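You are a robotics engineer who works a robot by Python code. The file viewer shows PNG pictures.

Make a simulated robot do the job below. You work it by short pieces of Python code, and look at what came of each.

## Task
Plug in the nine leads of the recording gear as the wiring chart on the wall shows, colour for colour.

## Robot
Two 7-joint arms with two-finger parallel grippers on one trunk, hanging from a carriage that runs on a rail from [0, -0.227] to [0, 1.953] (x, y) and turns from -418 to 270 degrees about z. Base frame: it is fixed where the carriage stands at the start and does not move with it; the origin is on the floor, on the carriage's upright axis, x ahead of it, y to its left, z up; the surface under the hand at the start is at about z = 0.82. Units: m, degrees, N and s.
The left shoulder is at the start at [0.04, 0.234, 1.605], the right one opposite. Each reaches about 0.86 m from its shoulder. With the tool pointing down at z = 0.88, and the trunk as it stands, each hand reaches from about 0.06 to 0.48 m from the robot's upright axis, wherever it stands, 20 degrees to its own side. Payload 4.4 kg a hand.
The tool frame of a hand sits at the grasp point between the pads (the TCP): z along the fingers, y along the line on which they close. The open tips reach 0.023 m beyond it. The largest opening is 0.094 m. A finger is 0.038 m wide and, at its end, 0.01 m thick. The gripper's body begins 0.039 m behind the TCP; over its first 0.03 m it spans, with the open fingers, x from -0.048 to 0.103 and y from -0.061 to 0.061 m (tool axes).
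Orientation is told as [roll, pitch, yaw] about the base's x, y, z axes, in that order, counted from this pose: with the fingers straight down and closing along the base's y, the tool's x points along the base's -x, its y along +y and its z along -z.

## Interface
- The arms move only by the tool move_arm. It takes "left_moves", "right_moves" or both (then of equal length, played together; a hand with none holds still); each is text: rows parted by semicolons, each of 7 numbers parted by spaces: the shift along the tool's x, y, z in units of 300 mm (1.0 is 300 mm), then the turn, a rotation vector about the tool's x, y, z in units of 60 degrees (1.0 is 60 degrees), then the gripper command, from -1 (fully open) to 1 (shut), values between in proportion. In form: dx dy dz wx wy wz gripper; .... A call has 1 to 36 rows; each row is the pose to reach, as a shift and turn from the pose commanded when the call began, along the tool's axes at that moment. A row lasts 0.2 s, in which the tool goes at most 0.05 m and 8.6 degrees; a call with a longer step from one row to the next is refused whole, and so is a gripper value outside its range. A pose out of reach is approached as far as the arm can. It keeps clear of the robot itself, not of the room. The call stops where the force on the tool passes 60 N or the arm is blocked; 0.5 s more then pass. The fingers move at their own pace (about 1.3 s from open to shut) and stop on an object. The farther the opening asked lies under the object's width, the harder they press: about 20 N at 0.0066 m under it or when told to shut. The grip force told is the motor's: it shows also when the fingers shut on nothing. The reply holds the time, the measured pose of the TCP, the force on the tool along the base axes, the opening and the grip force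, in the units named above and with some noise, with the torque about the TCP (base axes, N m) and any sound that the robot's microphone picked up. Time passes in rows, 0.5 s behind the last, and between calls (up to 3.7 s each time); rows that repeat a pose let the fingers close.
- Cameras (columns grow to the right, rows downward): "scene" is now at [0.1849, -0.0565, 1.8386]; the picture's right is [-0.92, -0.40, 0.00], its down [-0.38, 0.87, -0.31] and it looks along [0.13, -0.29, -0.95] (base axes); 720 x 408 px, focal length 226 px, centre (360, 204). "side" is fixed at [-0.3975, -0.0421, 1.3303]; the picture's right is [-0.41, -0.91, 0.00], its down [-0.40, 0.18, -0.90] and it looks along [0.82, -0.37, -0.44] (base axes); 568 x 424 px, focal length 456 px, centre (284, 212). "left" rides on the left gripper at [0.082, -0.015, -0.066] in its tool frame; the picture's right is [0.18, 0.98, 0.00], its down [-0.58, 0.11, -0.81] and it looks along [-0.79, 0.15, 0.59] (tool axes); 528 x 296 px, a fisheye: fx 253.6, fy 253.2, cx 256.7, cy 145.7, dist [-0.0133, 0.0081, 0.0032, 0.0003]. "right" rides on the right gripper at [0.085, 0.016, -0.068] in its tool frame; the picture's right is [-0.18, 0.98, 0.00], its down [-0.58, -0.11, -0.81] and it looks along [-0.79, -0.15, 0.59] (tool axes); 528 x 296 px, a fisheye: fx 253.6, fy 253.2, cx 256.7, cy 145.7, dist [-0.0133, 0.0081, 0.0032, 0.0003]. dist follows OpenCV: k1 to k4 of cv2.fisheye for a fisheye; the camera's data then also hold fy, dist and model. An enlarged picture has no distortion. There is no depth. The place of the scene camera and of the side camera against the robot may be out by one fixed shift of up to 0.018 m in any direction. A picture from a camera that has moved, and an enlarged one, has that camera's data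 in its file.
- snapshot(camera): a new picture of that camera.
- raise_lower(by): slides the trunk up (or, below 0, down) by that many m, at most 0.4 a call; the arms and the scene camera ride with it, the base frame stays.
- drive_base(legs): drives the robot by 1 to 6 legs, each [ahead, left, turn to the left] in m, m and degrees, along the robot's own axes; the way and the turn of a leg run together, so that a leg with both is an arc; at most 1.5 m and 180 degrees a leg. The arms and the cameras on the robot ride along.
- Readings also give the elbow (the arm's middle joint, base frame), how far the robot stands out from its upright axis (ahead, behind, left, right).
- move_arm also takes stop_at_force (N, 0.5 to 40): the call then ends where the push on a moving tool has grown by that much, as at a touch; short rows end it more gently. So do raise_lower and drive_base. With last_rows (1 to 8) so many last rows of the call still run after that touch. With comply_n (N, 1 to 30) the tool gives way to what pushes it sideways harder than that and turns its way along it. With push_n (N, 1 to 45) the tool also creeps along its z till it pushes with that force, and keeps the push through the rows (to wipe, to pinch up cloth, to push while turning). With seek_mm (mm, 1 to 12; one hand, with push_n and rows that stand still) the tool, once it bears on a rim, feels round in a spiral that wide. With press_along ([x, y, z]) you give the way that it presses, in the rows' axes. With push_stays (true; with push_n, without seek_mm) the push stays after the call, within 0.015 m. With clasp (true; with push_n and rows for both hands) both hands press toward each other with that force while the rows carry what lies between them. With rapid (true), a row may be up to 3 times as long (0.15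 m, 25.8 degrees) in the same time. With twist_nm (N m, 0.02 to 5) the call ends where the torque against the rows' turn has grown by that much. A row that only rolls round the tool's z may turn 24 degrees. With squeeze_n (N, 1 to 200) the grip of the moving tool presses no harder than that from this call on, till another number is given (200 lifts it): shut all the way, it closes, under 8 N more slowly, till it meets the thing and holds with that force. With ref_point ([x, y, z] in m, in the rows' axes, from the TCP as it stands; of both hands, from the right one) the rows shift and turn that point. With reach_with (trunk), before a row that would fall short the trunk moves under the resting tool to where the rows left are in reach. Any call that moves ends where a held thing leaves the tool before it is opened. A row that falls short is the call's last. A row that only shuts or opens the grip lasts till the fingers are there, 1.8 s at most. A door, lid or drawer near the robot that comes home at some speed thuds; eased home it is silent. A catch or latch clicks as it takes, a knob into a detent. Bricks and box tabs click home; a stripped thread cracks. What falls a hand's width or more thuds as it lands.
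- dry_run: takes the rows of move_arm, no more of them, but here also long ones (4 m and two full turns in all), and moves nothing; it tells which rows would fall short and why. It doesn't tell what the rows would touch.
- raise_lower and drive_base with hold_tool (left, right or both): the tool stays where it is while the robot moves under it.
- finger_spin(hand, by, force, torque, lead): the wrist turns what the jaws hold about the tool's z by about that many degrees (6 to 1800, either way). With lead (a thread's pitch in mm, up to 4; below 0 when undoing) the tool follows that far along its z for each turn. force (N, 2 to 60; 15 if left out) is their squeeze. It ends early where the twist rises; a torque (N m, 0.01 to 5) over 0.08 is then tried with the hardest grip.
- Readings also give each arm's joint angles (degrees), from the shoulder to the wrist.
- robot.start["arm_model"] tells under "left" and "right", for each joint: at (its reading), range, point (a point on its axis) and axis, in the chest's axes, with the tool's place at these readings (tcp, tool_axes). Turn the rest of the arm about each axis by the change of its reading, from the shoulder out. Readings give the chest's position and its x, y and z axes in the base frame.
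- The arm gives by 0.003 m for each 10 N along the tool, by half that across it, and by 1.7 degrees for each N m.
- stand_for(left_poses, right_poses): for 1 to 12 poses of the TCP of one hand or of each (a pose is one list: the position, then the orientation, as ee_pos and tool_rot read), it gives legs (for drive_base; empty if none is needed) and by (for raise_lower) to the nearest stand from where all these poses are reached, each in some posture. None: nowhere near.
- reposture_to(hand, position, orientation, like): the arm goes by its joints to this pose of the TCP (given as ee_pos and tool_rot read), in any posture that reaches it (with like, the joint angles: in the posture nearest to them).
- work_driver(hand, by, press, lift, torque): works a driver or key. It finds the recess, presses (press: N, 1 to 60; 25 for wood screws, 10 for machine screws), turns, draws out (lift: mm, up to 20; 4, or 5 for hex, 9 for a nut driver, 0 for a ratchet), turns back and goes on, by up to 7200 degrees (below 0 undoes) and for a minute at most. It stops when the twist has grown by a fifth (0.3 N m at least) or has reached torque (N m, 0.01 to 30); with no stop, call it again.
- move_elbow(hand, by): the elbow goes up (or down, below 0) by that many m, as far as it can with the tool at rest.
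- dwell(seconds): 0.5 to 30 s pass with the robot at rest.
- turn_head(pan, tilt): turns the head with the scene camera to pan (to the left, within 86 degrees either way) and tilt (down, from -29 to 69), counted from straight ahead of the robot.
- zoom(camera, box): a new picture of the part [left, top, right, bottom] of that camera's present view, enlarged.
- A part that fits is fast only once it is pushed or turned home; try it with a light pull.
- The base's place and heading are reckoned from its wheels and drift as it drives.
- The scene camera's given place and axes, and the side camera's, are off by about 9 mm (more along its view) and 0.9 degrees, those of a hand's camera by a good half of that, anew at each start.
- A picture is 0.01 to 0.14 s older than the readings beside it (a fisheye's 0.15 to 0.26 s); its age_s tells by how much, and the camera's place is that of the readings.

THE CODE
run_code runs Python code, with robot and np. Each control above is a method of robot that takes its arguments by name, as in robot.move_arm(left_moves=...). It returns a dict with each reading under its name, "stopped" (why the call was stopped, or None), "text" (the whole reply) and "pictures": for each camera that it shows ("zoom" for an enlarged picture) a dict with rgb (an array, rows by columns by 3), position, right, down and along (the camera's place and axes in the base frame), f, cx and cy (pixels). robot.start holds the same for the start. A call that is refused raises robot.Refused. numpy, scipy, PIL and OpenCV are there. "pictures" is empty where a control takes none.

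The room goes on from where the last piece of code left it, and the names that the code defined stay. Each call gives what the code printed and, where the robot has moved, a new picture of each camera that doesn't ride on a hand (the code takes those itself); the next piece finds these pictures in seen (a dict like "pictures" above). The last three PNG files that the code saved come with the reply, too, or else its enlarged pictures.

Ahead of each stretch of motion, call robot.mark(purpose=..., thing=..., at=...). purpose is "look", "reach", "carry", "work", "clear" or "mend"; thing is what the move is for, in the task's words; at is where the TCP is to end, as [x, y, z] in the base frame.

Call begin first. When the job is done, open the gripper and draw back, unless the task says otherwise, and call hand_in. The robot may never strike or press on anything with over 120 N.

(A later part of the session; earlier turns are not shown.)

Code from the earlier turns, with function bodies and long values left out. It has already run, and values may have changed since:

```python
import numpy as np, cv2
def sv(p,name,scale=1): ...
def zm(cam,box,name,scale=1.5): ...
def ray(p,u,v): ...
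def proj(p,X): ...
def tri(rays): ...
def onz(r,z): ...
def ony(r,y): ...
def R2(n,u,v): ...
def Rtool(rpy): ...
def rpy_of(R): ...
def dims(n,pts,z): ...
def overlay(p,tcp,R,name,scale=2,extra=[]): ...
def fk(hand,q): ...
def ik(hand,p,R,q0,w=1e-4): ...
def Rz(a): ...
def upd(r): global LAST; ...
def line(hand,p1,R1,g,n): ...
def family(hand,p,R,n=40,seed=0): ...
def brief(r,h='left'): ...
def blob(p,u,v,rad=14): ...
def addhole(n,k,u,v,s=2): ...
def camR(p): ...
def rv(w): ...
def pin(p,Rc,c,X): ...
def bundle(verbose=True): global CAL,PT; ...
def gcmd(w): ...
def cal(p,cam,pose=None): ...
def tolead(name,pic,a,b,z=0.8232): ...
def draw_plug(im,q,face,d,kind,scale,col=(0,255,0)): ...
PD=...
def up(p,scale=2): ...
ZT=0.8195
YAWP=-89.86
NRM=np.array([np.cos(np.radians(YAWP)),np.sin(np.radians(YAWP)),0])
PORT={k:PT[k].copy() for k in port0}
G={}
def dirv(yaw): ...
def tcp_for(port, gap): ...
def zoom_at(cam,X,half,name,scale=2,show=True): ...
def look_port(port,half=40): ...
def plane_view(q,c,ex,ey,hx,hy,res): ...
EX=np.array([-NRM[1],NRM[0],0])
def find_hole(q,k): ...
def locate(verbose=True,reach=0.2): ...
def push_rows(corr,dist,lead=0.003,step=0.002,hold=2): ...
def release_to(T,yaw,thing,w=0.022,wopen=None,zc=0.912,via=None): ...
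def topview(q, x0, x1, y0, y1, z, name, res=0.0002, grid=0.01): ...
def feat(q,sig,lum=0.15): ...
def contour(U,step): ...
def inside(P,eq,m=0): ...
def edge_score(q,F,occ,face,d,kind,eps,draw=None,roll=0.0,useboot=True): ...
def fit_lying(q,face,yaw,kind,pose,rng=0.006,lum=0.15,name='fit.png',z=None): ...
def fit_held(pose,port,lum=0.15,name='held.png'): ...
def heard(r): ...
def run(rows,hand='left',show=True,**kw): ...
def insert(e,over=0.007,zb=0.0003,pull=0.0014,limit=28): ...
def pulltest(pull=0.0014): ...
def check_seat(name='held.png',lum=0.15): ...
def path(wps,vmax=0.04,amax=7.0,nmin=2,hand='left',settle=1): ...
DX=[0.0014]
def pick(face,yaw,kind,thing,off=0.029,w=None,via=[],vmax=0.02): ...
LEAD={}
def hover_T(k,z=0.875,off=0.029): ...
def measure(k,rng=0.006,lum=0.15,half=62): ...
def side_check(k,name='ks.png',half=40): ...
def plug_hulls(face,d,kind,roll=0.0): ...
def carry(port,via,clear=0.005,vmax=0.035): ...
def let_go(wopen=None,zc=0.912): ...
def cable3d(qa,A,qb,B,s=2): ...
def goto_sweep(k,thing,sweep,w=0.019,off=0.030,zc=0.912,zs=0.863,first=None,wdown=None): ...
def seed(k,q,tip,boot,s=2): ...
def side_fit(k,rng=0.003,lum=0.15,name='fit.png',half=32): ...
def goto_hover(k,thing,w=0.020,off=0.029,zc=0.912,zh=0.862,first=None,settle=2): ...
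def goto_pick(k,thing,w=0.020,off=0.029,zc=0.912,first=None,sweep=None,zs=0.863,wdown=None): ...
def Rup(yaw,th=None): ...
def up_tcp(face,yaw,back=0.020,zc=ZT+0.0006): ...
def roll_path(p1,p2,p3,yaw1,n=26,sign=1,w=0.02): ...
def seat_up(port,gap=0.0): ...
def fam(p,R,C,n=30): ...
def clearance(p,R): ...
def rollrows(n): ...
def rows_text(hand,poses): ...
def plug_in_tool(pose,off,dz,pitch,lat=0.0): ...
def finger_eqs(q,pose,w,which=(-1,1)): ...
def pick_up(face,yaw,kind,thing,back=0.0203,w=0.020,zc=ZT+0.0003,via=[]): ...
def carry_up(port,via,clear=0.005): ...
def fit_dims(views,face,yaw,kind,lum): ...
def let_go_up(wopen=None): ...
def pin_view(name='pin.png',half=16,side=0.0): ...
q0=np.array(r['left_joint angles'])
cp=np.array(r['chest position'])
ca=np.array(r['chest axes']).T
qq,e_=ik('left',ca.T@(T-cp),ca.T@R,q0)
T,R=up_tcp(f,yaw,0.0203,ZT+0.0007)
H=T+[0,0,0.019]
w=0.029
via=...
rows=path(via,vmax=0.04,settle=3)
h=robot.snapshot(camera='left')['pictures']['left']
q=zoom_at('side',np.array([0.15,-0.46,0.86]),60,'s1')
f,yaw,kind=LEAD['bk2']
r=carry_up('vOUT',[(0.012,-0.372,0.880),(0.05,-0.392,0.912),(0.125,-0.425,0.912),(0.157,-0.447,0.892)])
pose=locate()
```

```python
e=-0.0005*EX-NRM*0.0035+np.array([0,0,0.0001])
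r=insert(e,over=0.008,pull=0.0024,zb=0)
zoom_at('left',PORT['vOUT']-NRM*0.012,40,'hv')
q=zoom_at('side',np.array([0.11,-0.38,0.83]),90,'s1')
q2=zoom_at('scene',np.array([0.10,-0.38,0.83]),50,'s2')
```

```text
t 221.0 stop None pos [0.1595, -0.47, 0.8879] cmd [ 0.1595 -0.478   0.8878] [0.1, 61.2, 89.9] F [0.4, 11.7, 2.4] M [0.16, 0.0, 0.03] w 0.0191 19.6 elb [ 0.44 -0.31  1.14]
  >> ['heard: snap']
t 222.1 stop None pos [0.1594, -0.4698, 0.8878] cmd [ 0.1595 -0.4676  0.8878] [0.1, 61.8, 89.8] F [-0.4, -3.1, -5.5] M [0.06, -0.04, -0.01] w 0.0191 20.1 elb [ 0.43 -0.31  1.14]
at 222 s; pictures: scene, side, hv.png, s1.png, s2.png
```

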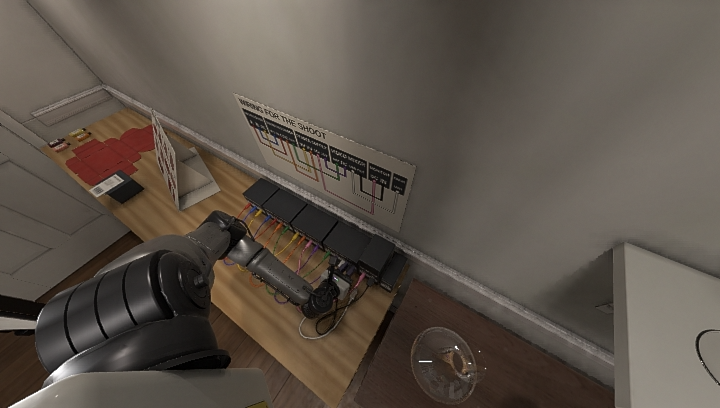

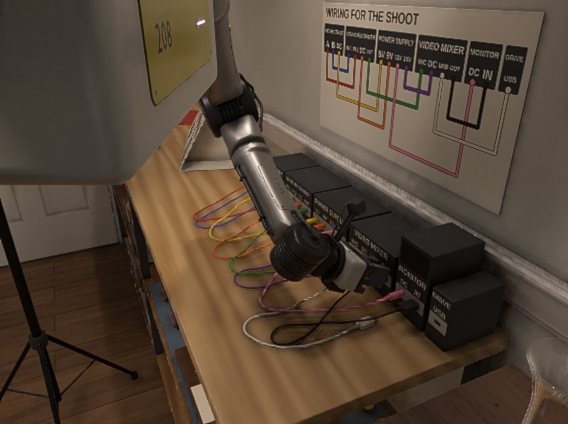

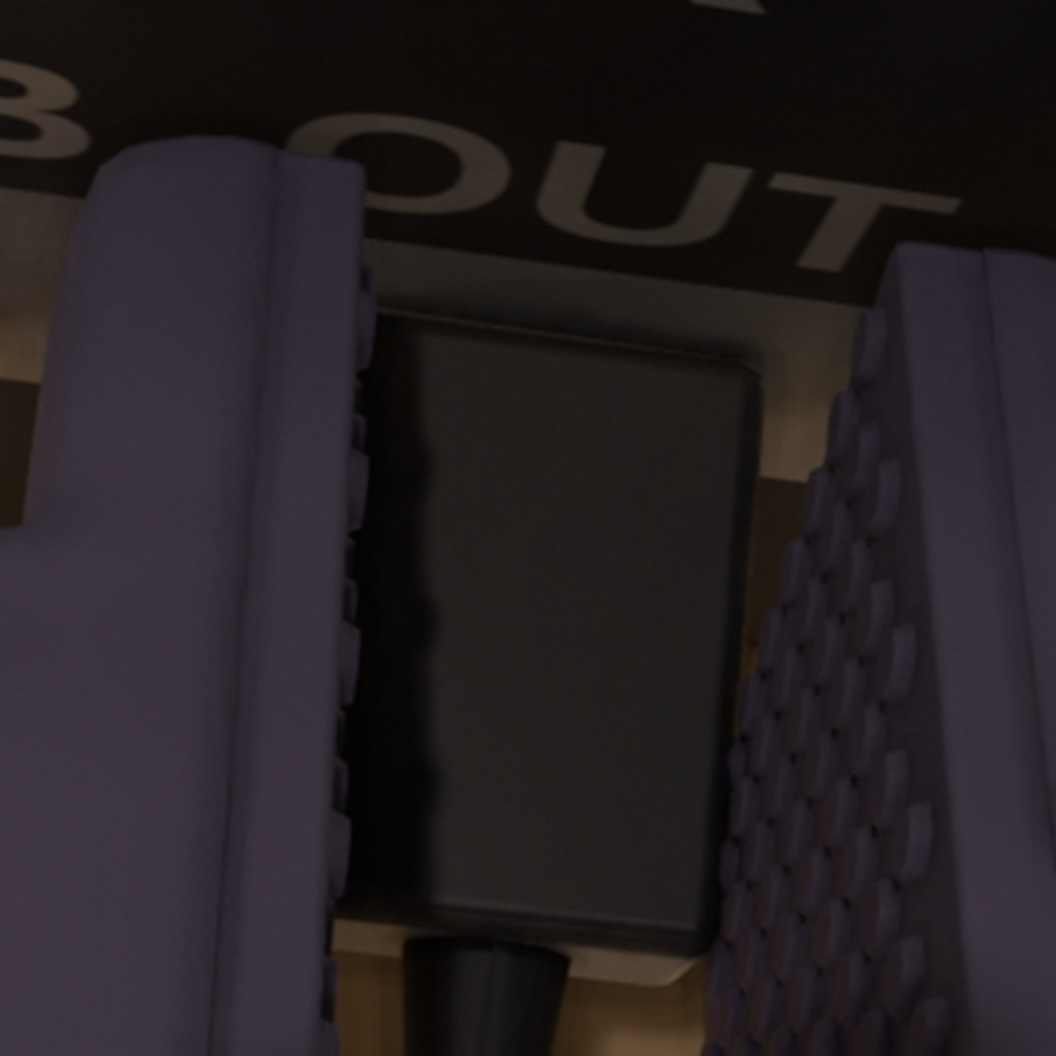

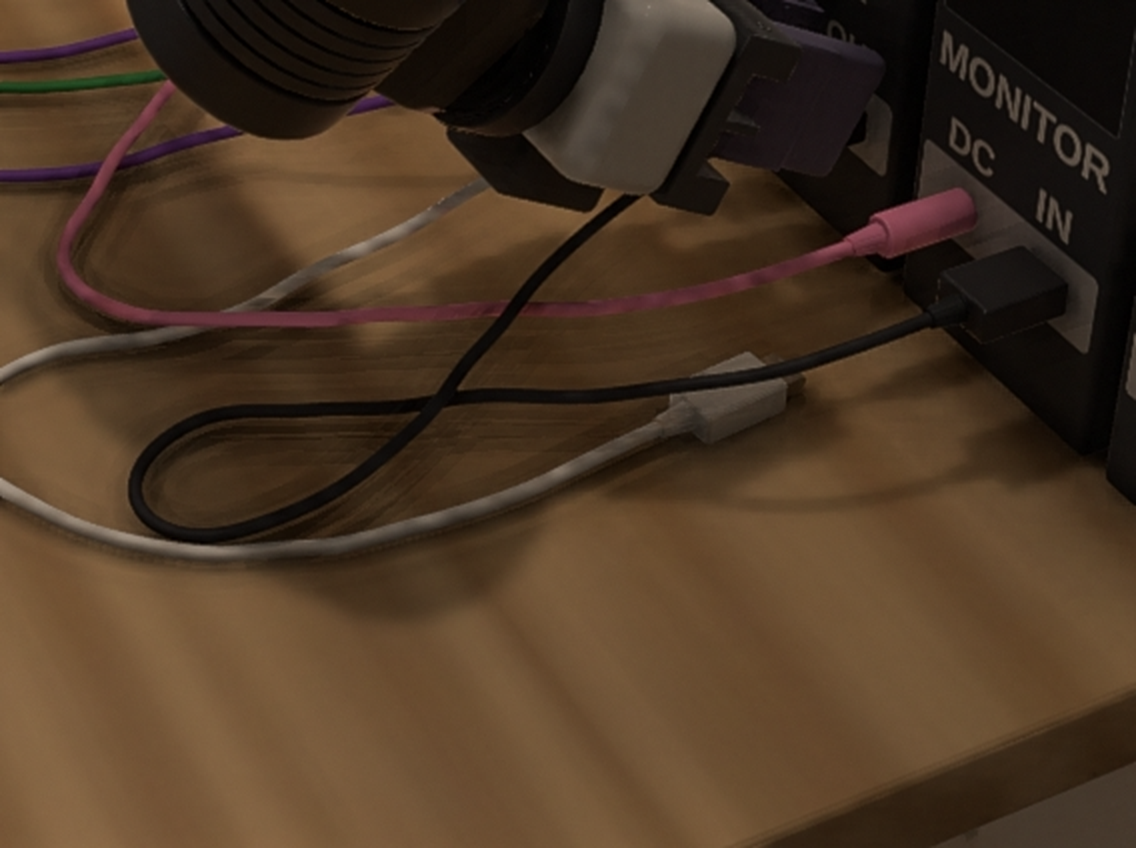

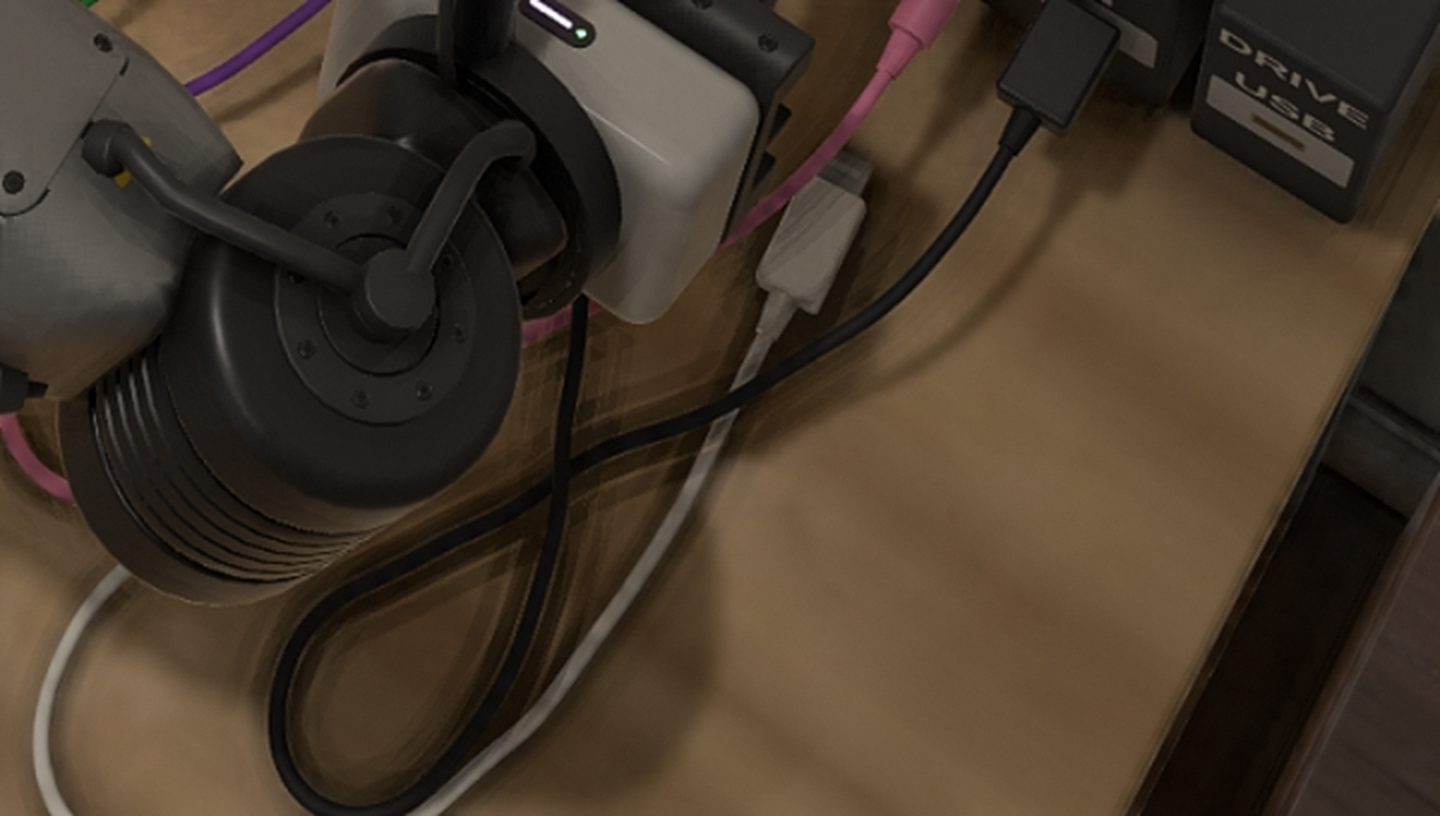

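```python
print('black oIN leg\n',cable3d(q2,[(1003,155),(960,230),(890,300),(800,358),(700,415),(600,452),(500,510),(400,565),(310,620)],q,[(935,317),(850,348),(750,375),(650,390),(550,397),(450,398),(350,410),(230,412),(160,445)]).round(4))
print('black vOUT leg\n',cable3d(q2,[(580,310),(570,400),(558,490),(540,600),(500,700)],q,[(625,203),(540,272),(480,345),(440,400),(370,468),(290,515),(220,535)]).round(4))
print('pink\n',cable3d(q2,[(885,80),(840,140),(780,195),(725,243),(560,328)],q,[(850,245),(780,272),(700,293),(600,308),(450,315),(300,318)]).round(4))
print('white\n',cable3d(q2,[(762,340),(715,440),(650,560),(560,690)],q,[(658,428),(600,455),(520,492),(430,525),(330,546),(230,553)]).round(4))
qa=zoom_at('side',np.array([0.106,-0.432,0.826]),26,'wa')
qb=zoom_at('scene',np.array([0.106,-0.432,0.826]),14,'wb')
```

```text
black oIN leg
 [[ 0.0695 -0.4571  0.8659  0.0001]
 [ 0.0692 -0.4372  0.8659  0.0001]
 [ 0.0752 -0.4164  0.8612  0.    ]
 [ 0.0867 -0.3957  0.8546  0.    ]
 [ 0.1002 -0.3739  0.8494  0.    ]
 [ 0.1163 -0.3556  0.8432  0.0001]
 [ 0.1296 -0.3337  0.8376  0.0001]
 [ 0.1428 -0.3124  0.8338  0.0001]
 [ 0.1542 -0.2926  0.829   0.0001]]
black vOUT leg
 [[ 0.1367 -0.3773  0.8514  0.0001]
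 [ 0.128  -0.3607  0.8464  0.    ]
 [ 0.1203 -0.3443  0.8398  0.    ]
 [ 0.1107 -0.3236  0.8376  0.    ]
 [ 0.1069 -0.3026  0.8341  0.    ]]
pink
 [[ 0.102  -0.4565  0.868   0.0001]
 [ 0.104  -0.4396  0.865   0.    ]
 [ 0.1098 -0.4224  0.8607  0.0001]
 [ 0.1151 -0.4068  0.8584  0.    ]
 [ 0.1387 -0.3719  0.8494  0.    ]]
white
 [[ 0.1003 -0.3984  0.8275  0.    ]
 [ 0.0975 -0.374   0.8269  0.0001]
 [ 0.096  -0.3448  0.8254  0.0001]
 [ 0.0979 -0.3118  0.8259  0.0001]]
at 222 s; pictures: wa.png, wb.png
```

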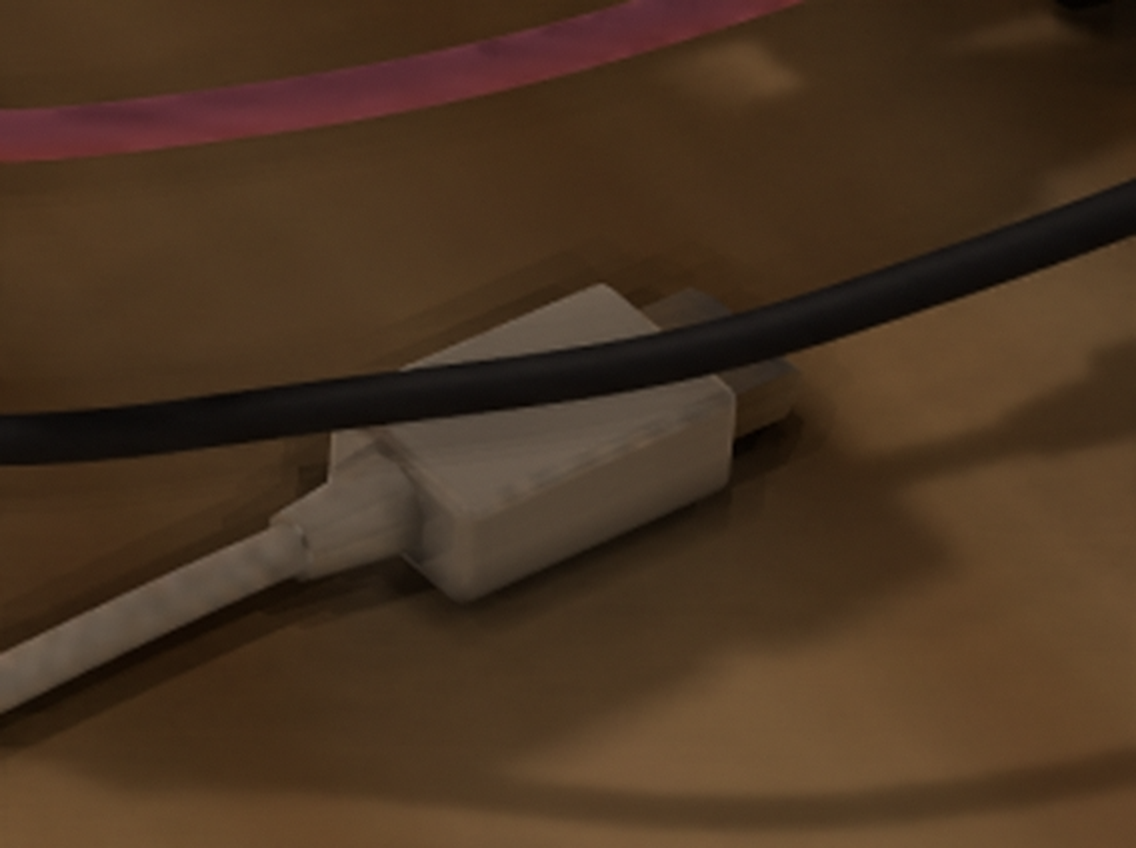

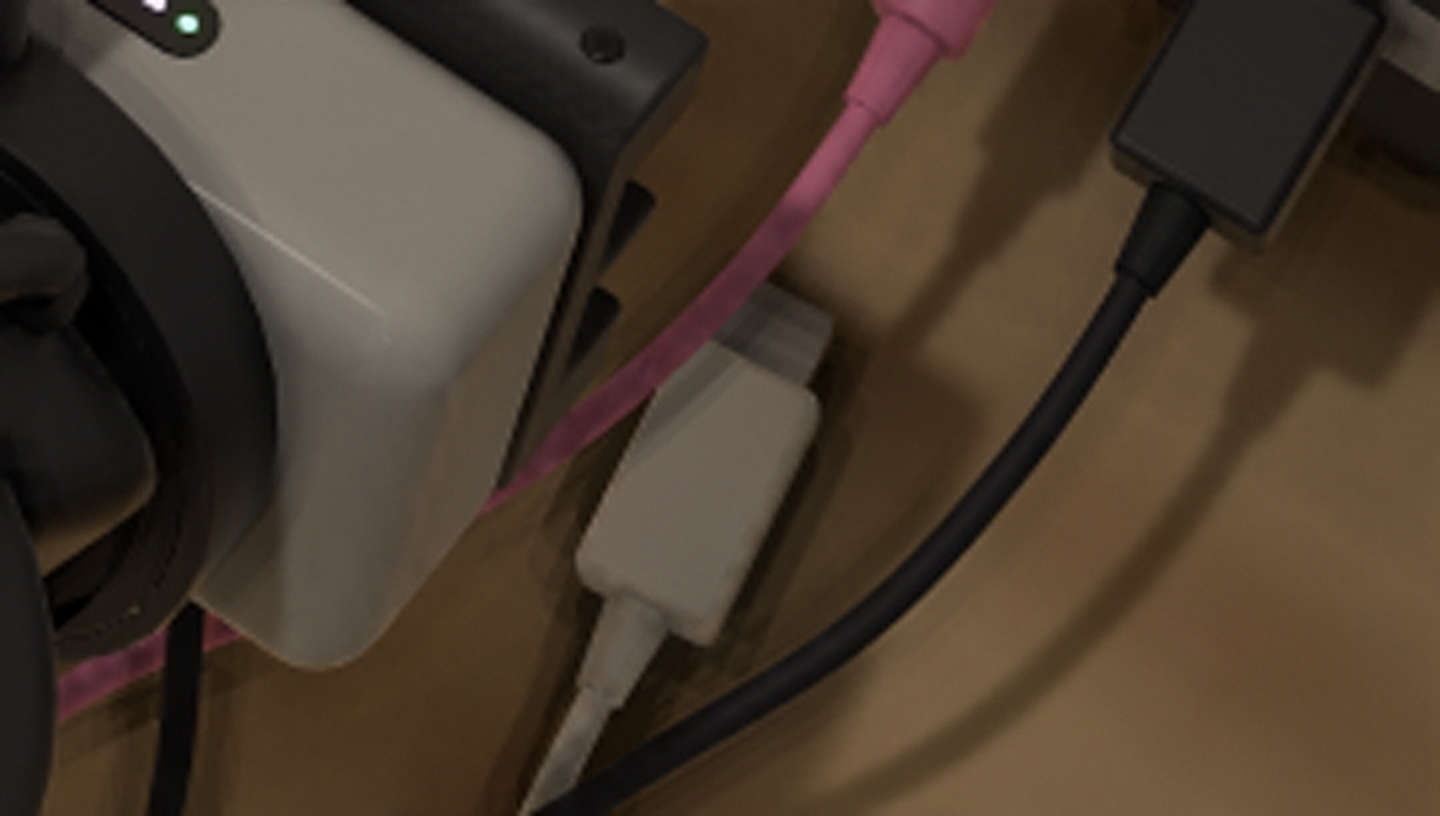

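```python
seed('wh2',qa,(750,330),(288,548))
f,yaw,kind=LEAD['wh2']; f[2]=0.8244; LEAD['wh2']=(f,yaw,kind)
side_fit('wh2',rng=0.003,lum=0.4,half=26)
f,yaw,kind=LEAD['wh2']; T,R=up_tcp(f,yaw,0.0203,ZT+0.0009); print(T)
```

```text
wh2 len 48.2 (array([ 0.1082, -0.444 ,  0.8257]), np.float64(-82.17310815921024))
lying fit: face [ 0.108  -0.4437  0.8244] yaw -84.1 shift [-0.1  0.3 -2. ] score 0.479
[ 0.1048 -0.4122  0.848 ]
at 222 s; pictures: fit.png
```

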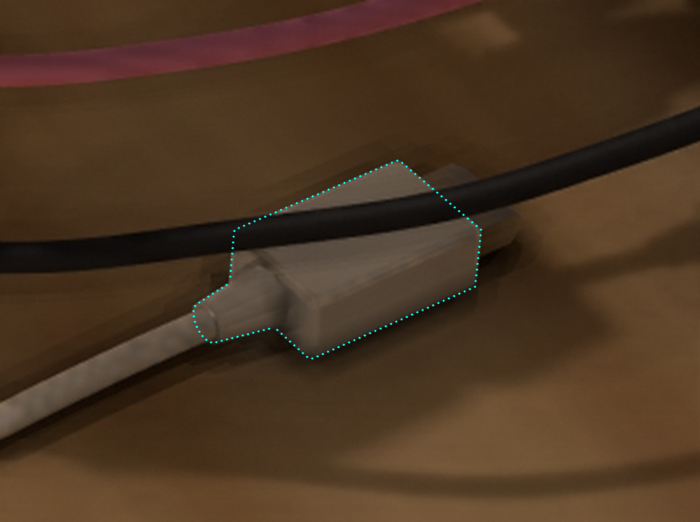

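```python
f,yaw,kind=LEAD['wh2']; T,R=up_tcp(f,yaw,0.0203,ZT+0.0009); T[0]-=DX[0]; H=T+[0,0,0.016]
via=let_go_up()
via+=[(np.array([0.125,-0.428,0.918]),Rup(-87),0.004),(np.array([0.096,-0.414,0.905]),R,0.002),(np.array([0.0925,T[1],0.886]),R,0.002),(np.array([0.0925,T[1],0.868]),R,0.002),(H,R,0.025)]
rows=path(via,vmax=0.03,settle=4)
print(len(rows),robot.dry_run(left_moves=rows_text('left',rows))['text'][:300])
for p,R_,g in rows: print(np.round(p,4),round((1-g)*47,1))
robot.mark(purpose='reach',thing='white lead, second plug',at=[float(x) for x in T])
r=run(rows)
measure('wh2',rng=0.004,lum=0.4)
h=robot.snapshot(camera='left')['pictures']['left']; sv(h,'h.png',2)
q=zoom_at('side',np.array([0.09,-0.42,0.85]),60,'s1')
```

```text
15 every row is in reach
[ 0.1595 -0.4663  0.8928] 27.1
[ 0.1595 -0.4622  0.9022] 27.1
[ 0.1591 -0.4539  0.9108] 26.7
[ 0.1384 -0.4364  0.9168] 10.4
[ 0.1137 -0.4221  0.916 ] 3.0
[ 0.096  -0.414   0.9051] 2.0
[ 0.0927 -0.4123  0.8899] 2.0
[ 0.0925 -0.4122  0.8745] 2.0
[ 0.0934 -0.4122  0.8666] 3.6
[ 0.1003 -0.4122  0.8643] 16.8
[ 0.1047 -0.4122  0.864 ] 25.0
[ 0.1047 -0.4122  0.864 ] 25.0
[ 0.1047 -0.4122  0.864 ] 25.0
[ 0.1047 -0.4122  0.864 ] 25.0
[ 0.1047 -0.4122  0.864 ] 25.0
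t 226.4 stop None pos [0.1053, -0.4107, 0.8649] cmd [ 0.1047 -0.4122  0.864 ] [-0.1, 62.0, 95.4] F [0.1, 0.2, 0.5] M [0.0, 0.01, -0.03] w 0.0245 0.2 elb [ 0.38 -0.27  1.09]
holes [('dUSB', [1.6, 0.4, 13.3, 5.8])]
hand delta mm [-1.14  0.22  0.6 ] deg [-0.04  0.04 -0.09] res 0.2
lying fit: face [ 0.1069 -0.4441  0.8244] yaw -83.2 shift [-1.1 -0.4  0.9] score 0.595
at 226 s; pictures: scene, side, fit.png, h.png, s1.png
```

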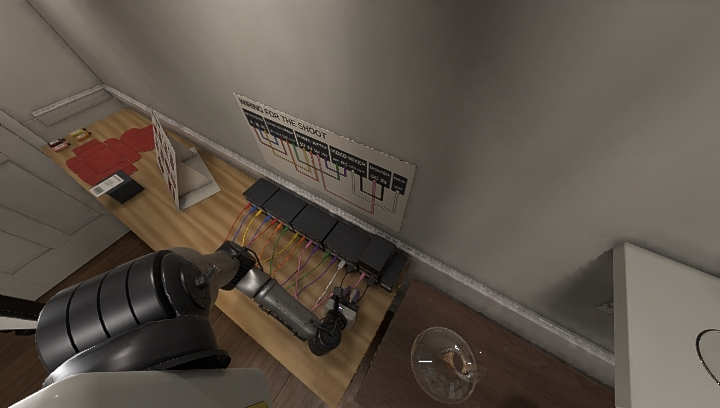

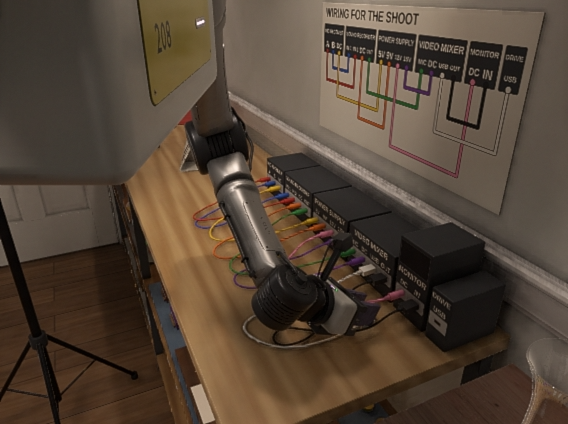

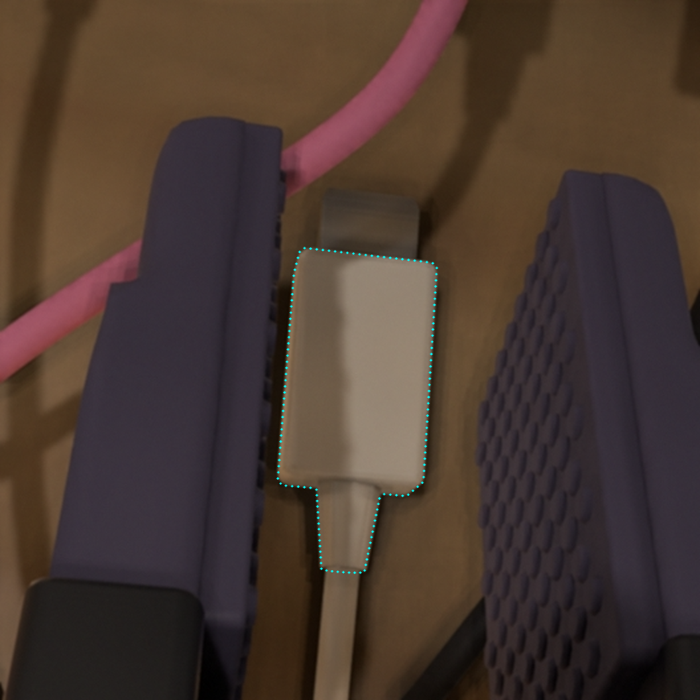

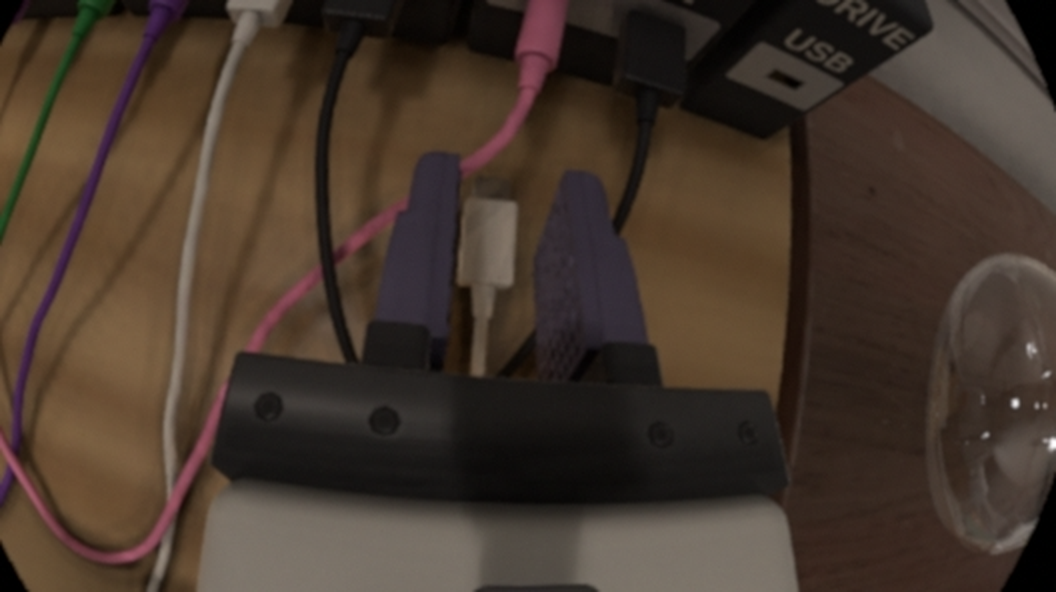

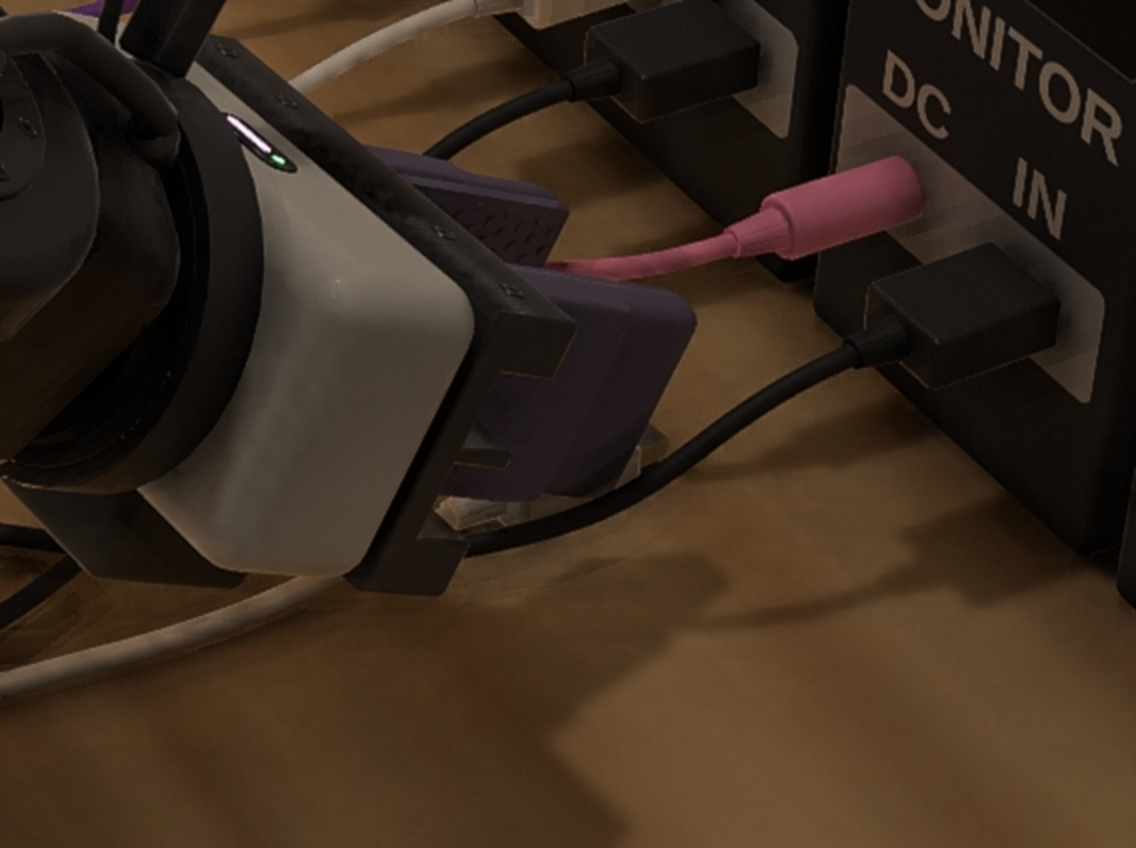

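```python
f=np.array([0.1080,-0.4443,0.8244]); yaw=-83.2
r=pick_up(f,yaw,'usb','white lead, second plug',w=0.024,zc=ZT+0.0010)
h=robot.snapshot(camera='left')['pictures']['left']; sv(h,'h.png',2)
zoom_at('left',f-dirv(yaw)*0.012,70,'hv')
q=zoom_at('side',np.array([0.09,-0.42,0.85]),60,'s1')
```

```text
t 228.3 stop None pos [0.1039, -0.4095, 0.8487] cmd [ 0.1041 -0.4128  0.8481] [0.1, 62.2, 96.7] F [0.2, -0.6, -0.4] M [-0.01, 0.01, 0.0] w 0.0162 19.9 elb [ 0.37 -0.26  1.08]
at 228 s; pictures: scene, side, h.png, hv.png, s1.png
```

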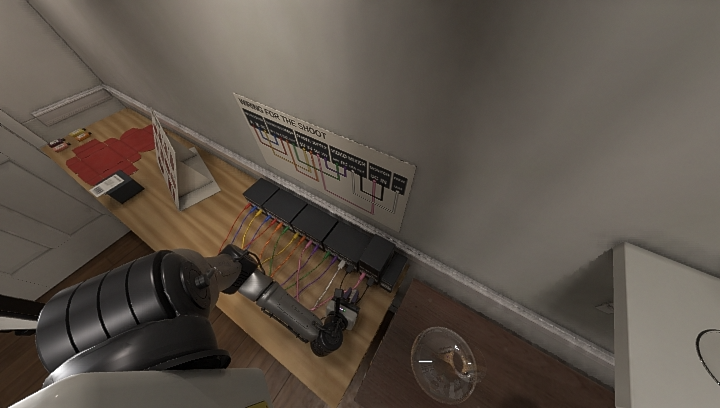

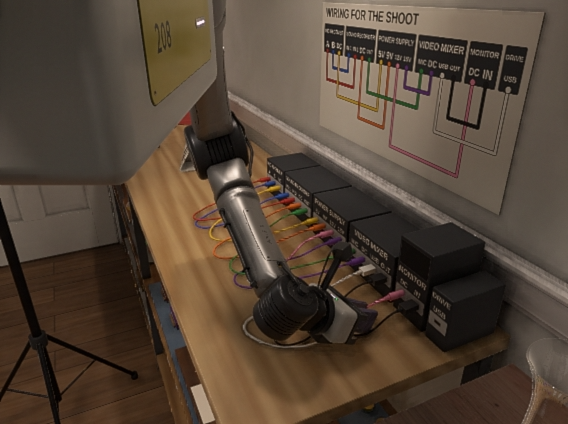

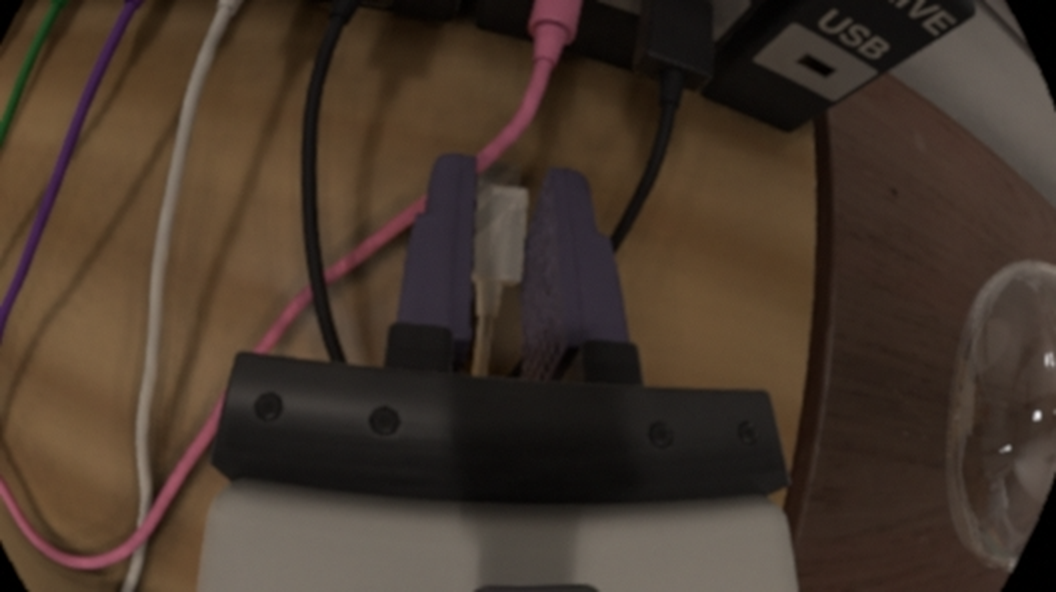

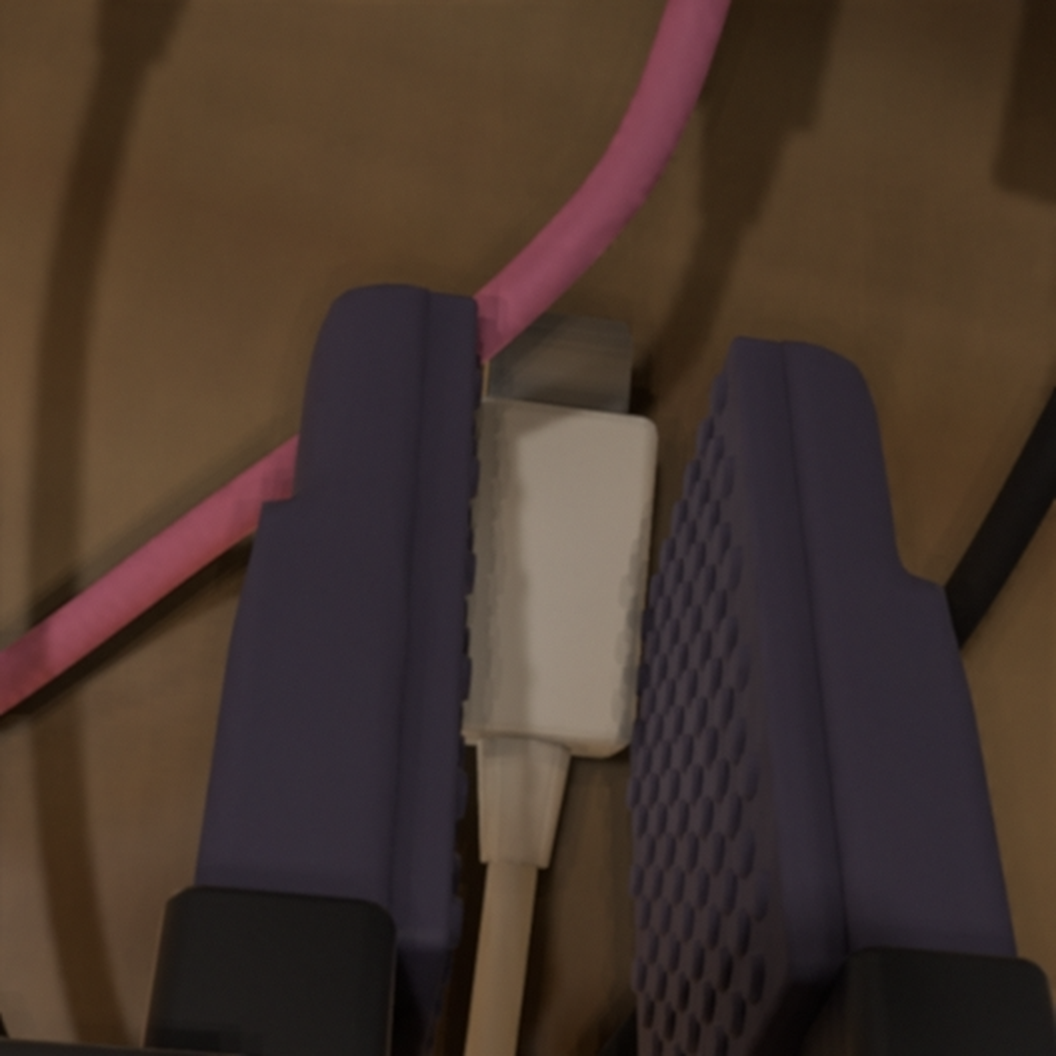

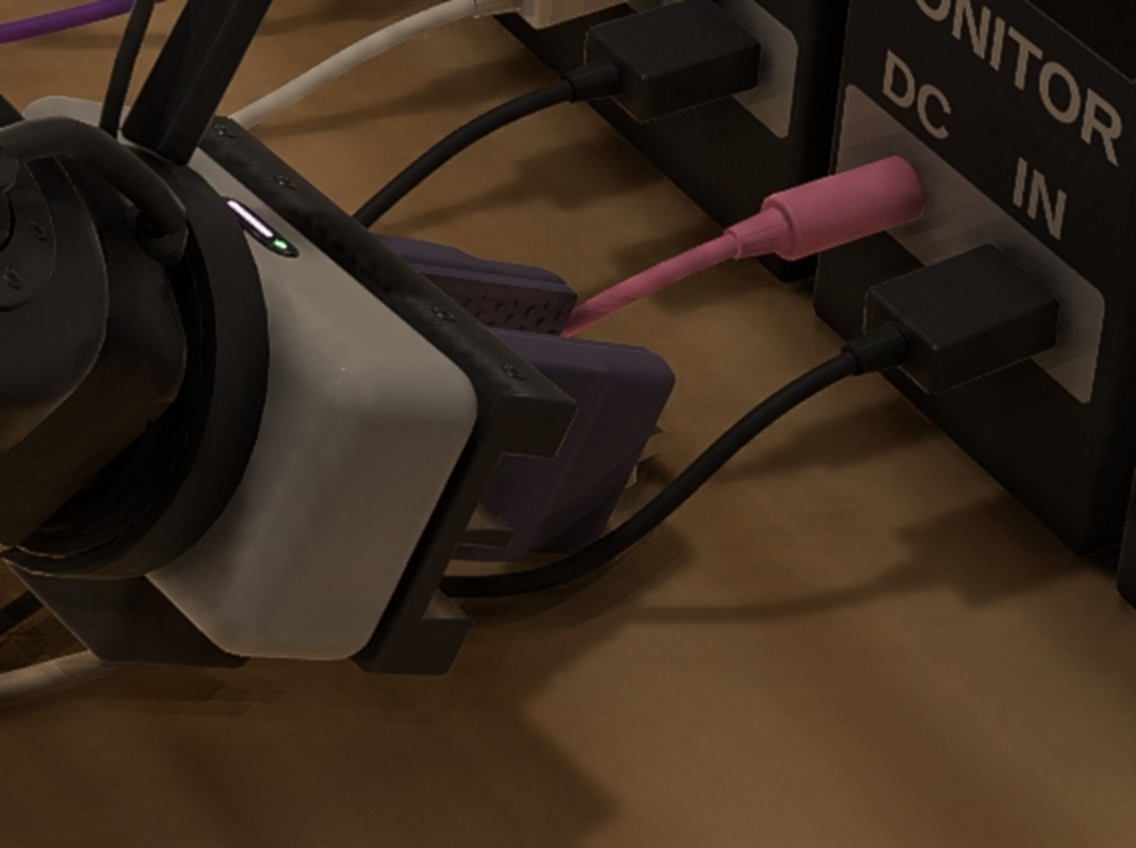

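```python
port='dUSB'; T=tcp_for(port,PD['usb'][2]+0.005); G['port']=port
via=[((0.091,-0.403,0.860),-84),((0.084,-0.401,0.890),-86),((0.066,-0.408,0.912),-88),((0.028,-0.430,0.905),-89.5),((0.0185,-0.450,0.891),YAWP)]
rows=path([(np.array(v),Rup(y),0.0) for v,y in via]+[(T,Rup(YAWP),0.0)],vmax=0.022,settle=3)
print(len(rows),robot.dry_run(left_moves=rows_text('left',rows))['text'][:100])
robot.mark(purpose='carry',thing=G['thing'],at=[float(x) for x in T])
r=run(rows)
pose=locate()
e=fit_held(pose,port,lum=0.4)
pin_view(side=0.006)
zoom_at('left',PORT[port]-NRM*0.012,40,'hv')
```

```text
16 every row is in reach
t 231.6 stop None pos [0.0175, -0.4584, 0.8896] cmd [ 0.0182 -0.4583  0.8887] [-0.1, 61.8, 90.2] F [-0.6, 0.0, 0.0] M [0.02, 0.02, -0.01] w 0.0159 20.2 elb [ 0.33 -0.3   1.07]
holes [('dUSB', [0.8, 0.9, 13.4, 5.7])]
hand delta mm [-0.8  -0.3   0.21] deg [-0.01  0.01 -0.03] res 0.1
held: off 31.0 dz 22.2 pitch 2.8 score 1.02 | tip-port mm: x -0.92 gap 5.36 z 2.09
at 232 s; pictures: scene, side, held.png, pin.png, hv.png
```

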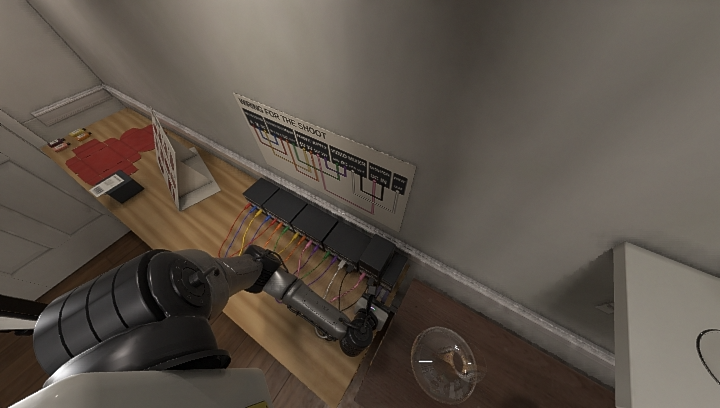

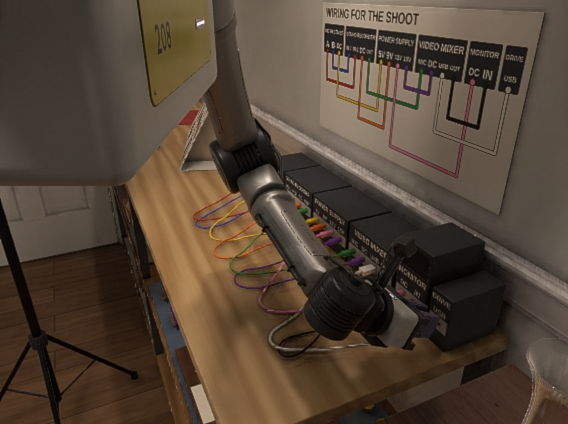

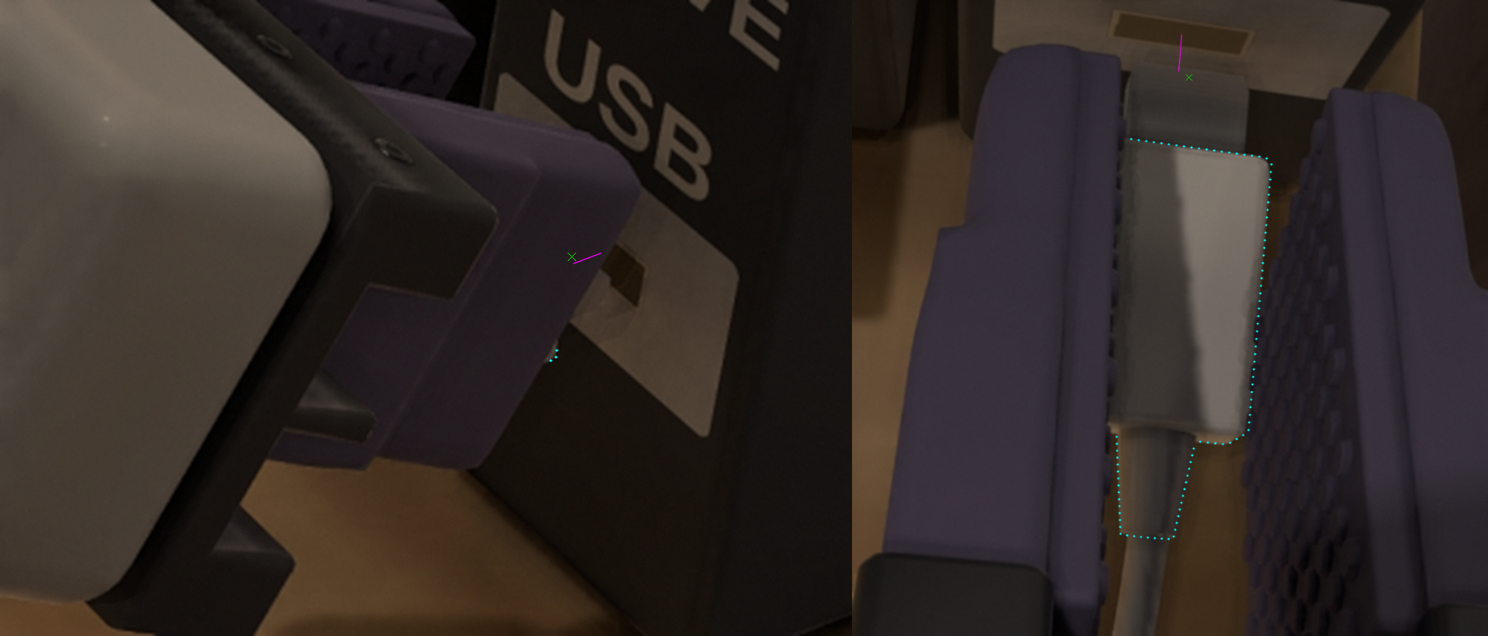

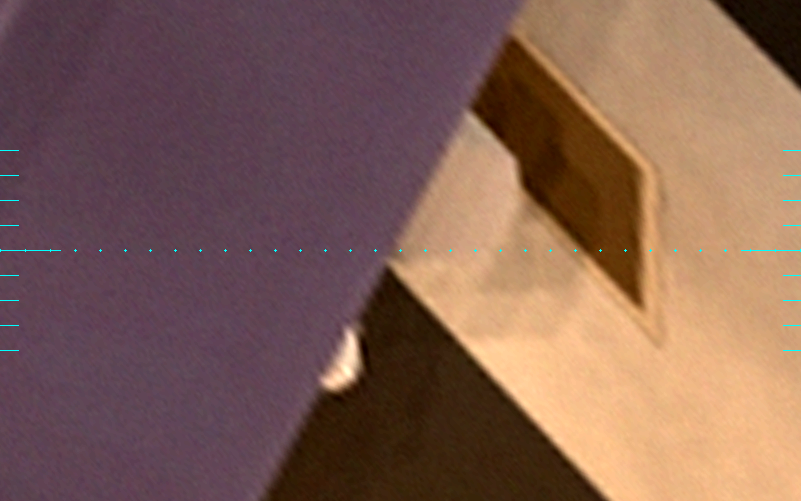

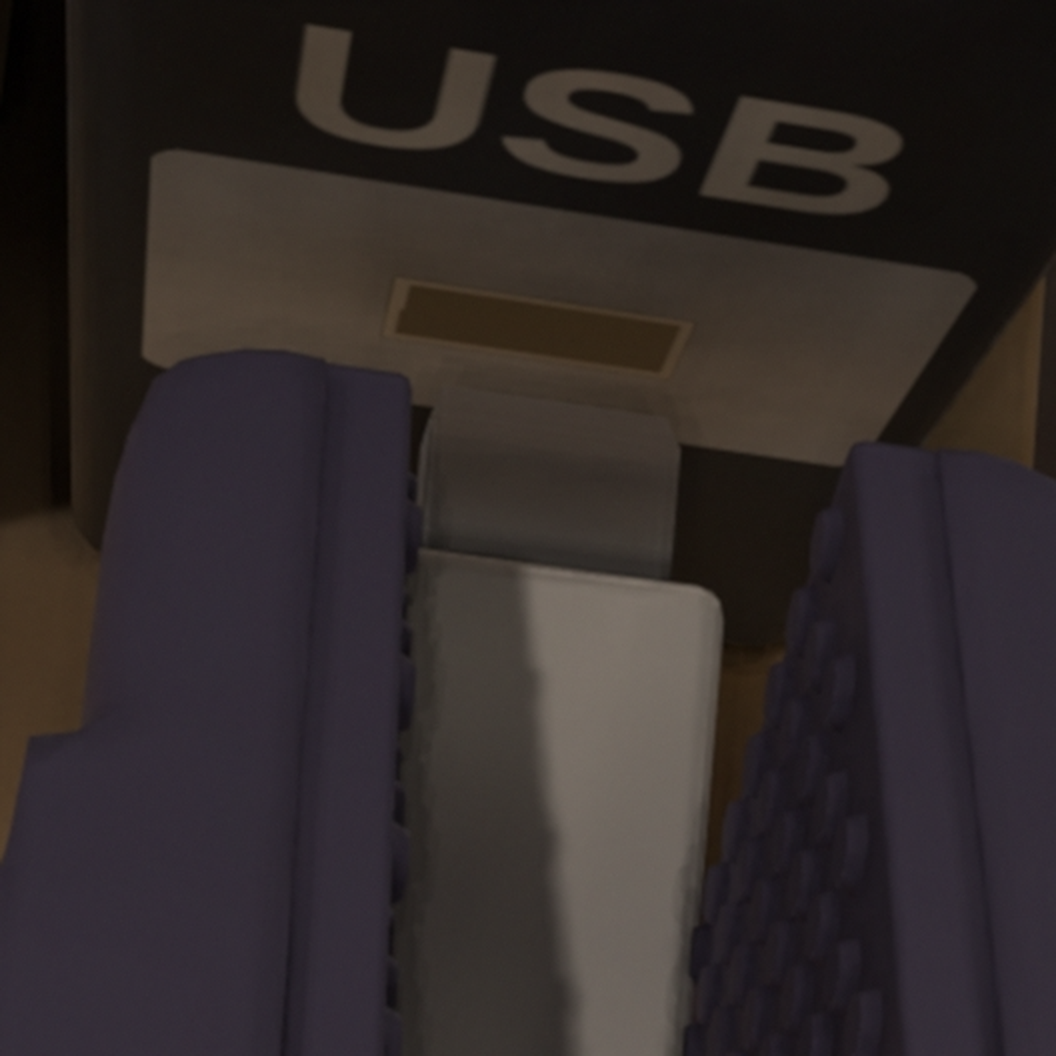

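```python
e=-0.00065*EX-NRM*0.0054+np.array([0,0,0.0017])
r=insert(e,over=0.008,pull=0.0024,zb=0)
zoom_at('left',PORT['dUSB']-NRM*0.012,40,'hv')
h=robot.snapshot(camera='left')['pictures']['left']; sv(h,'h.png',2)
q=zoom_at('side',np.array([0.07,-0.40,0.84]),90,'s1')
```

```text
t 234.2 stop None pos [0.0188, -0.4714, 0.8879] cmd [ 0.0189 -0.4802  0.887 ] [-0.1, 61.2, 90.1] F [2.0, 12.6, 5.0] M [0.12, -0.05, 0.0] w 0.0159 20.2 elb [ 0.33 -0.3   1.07]
  >> ['heard: snap']
t 235.3 stop None pos [0.0188, -0.4711, 0.8877] cmd [ 0.0189 -0.4698  0.887 ] [-0.1, 61.6, 90.2] F [-0.6, -2.3, -1.0] M [-0.02, 0.01, -0.09] w 0.0159 19.5 elb [ 0.33 -0.3   1.07]
at 235 s; pictures: scene, side, hv.png, h.png, s1.png
```

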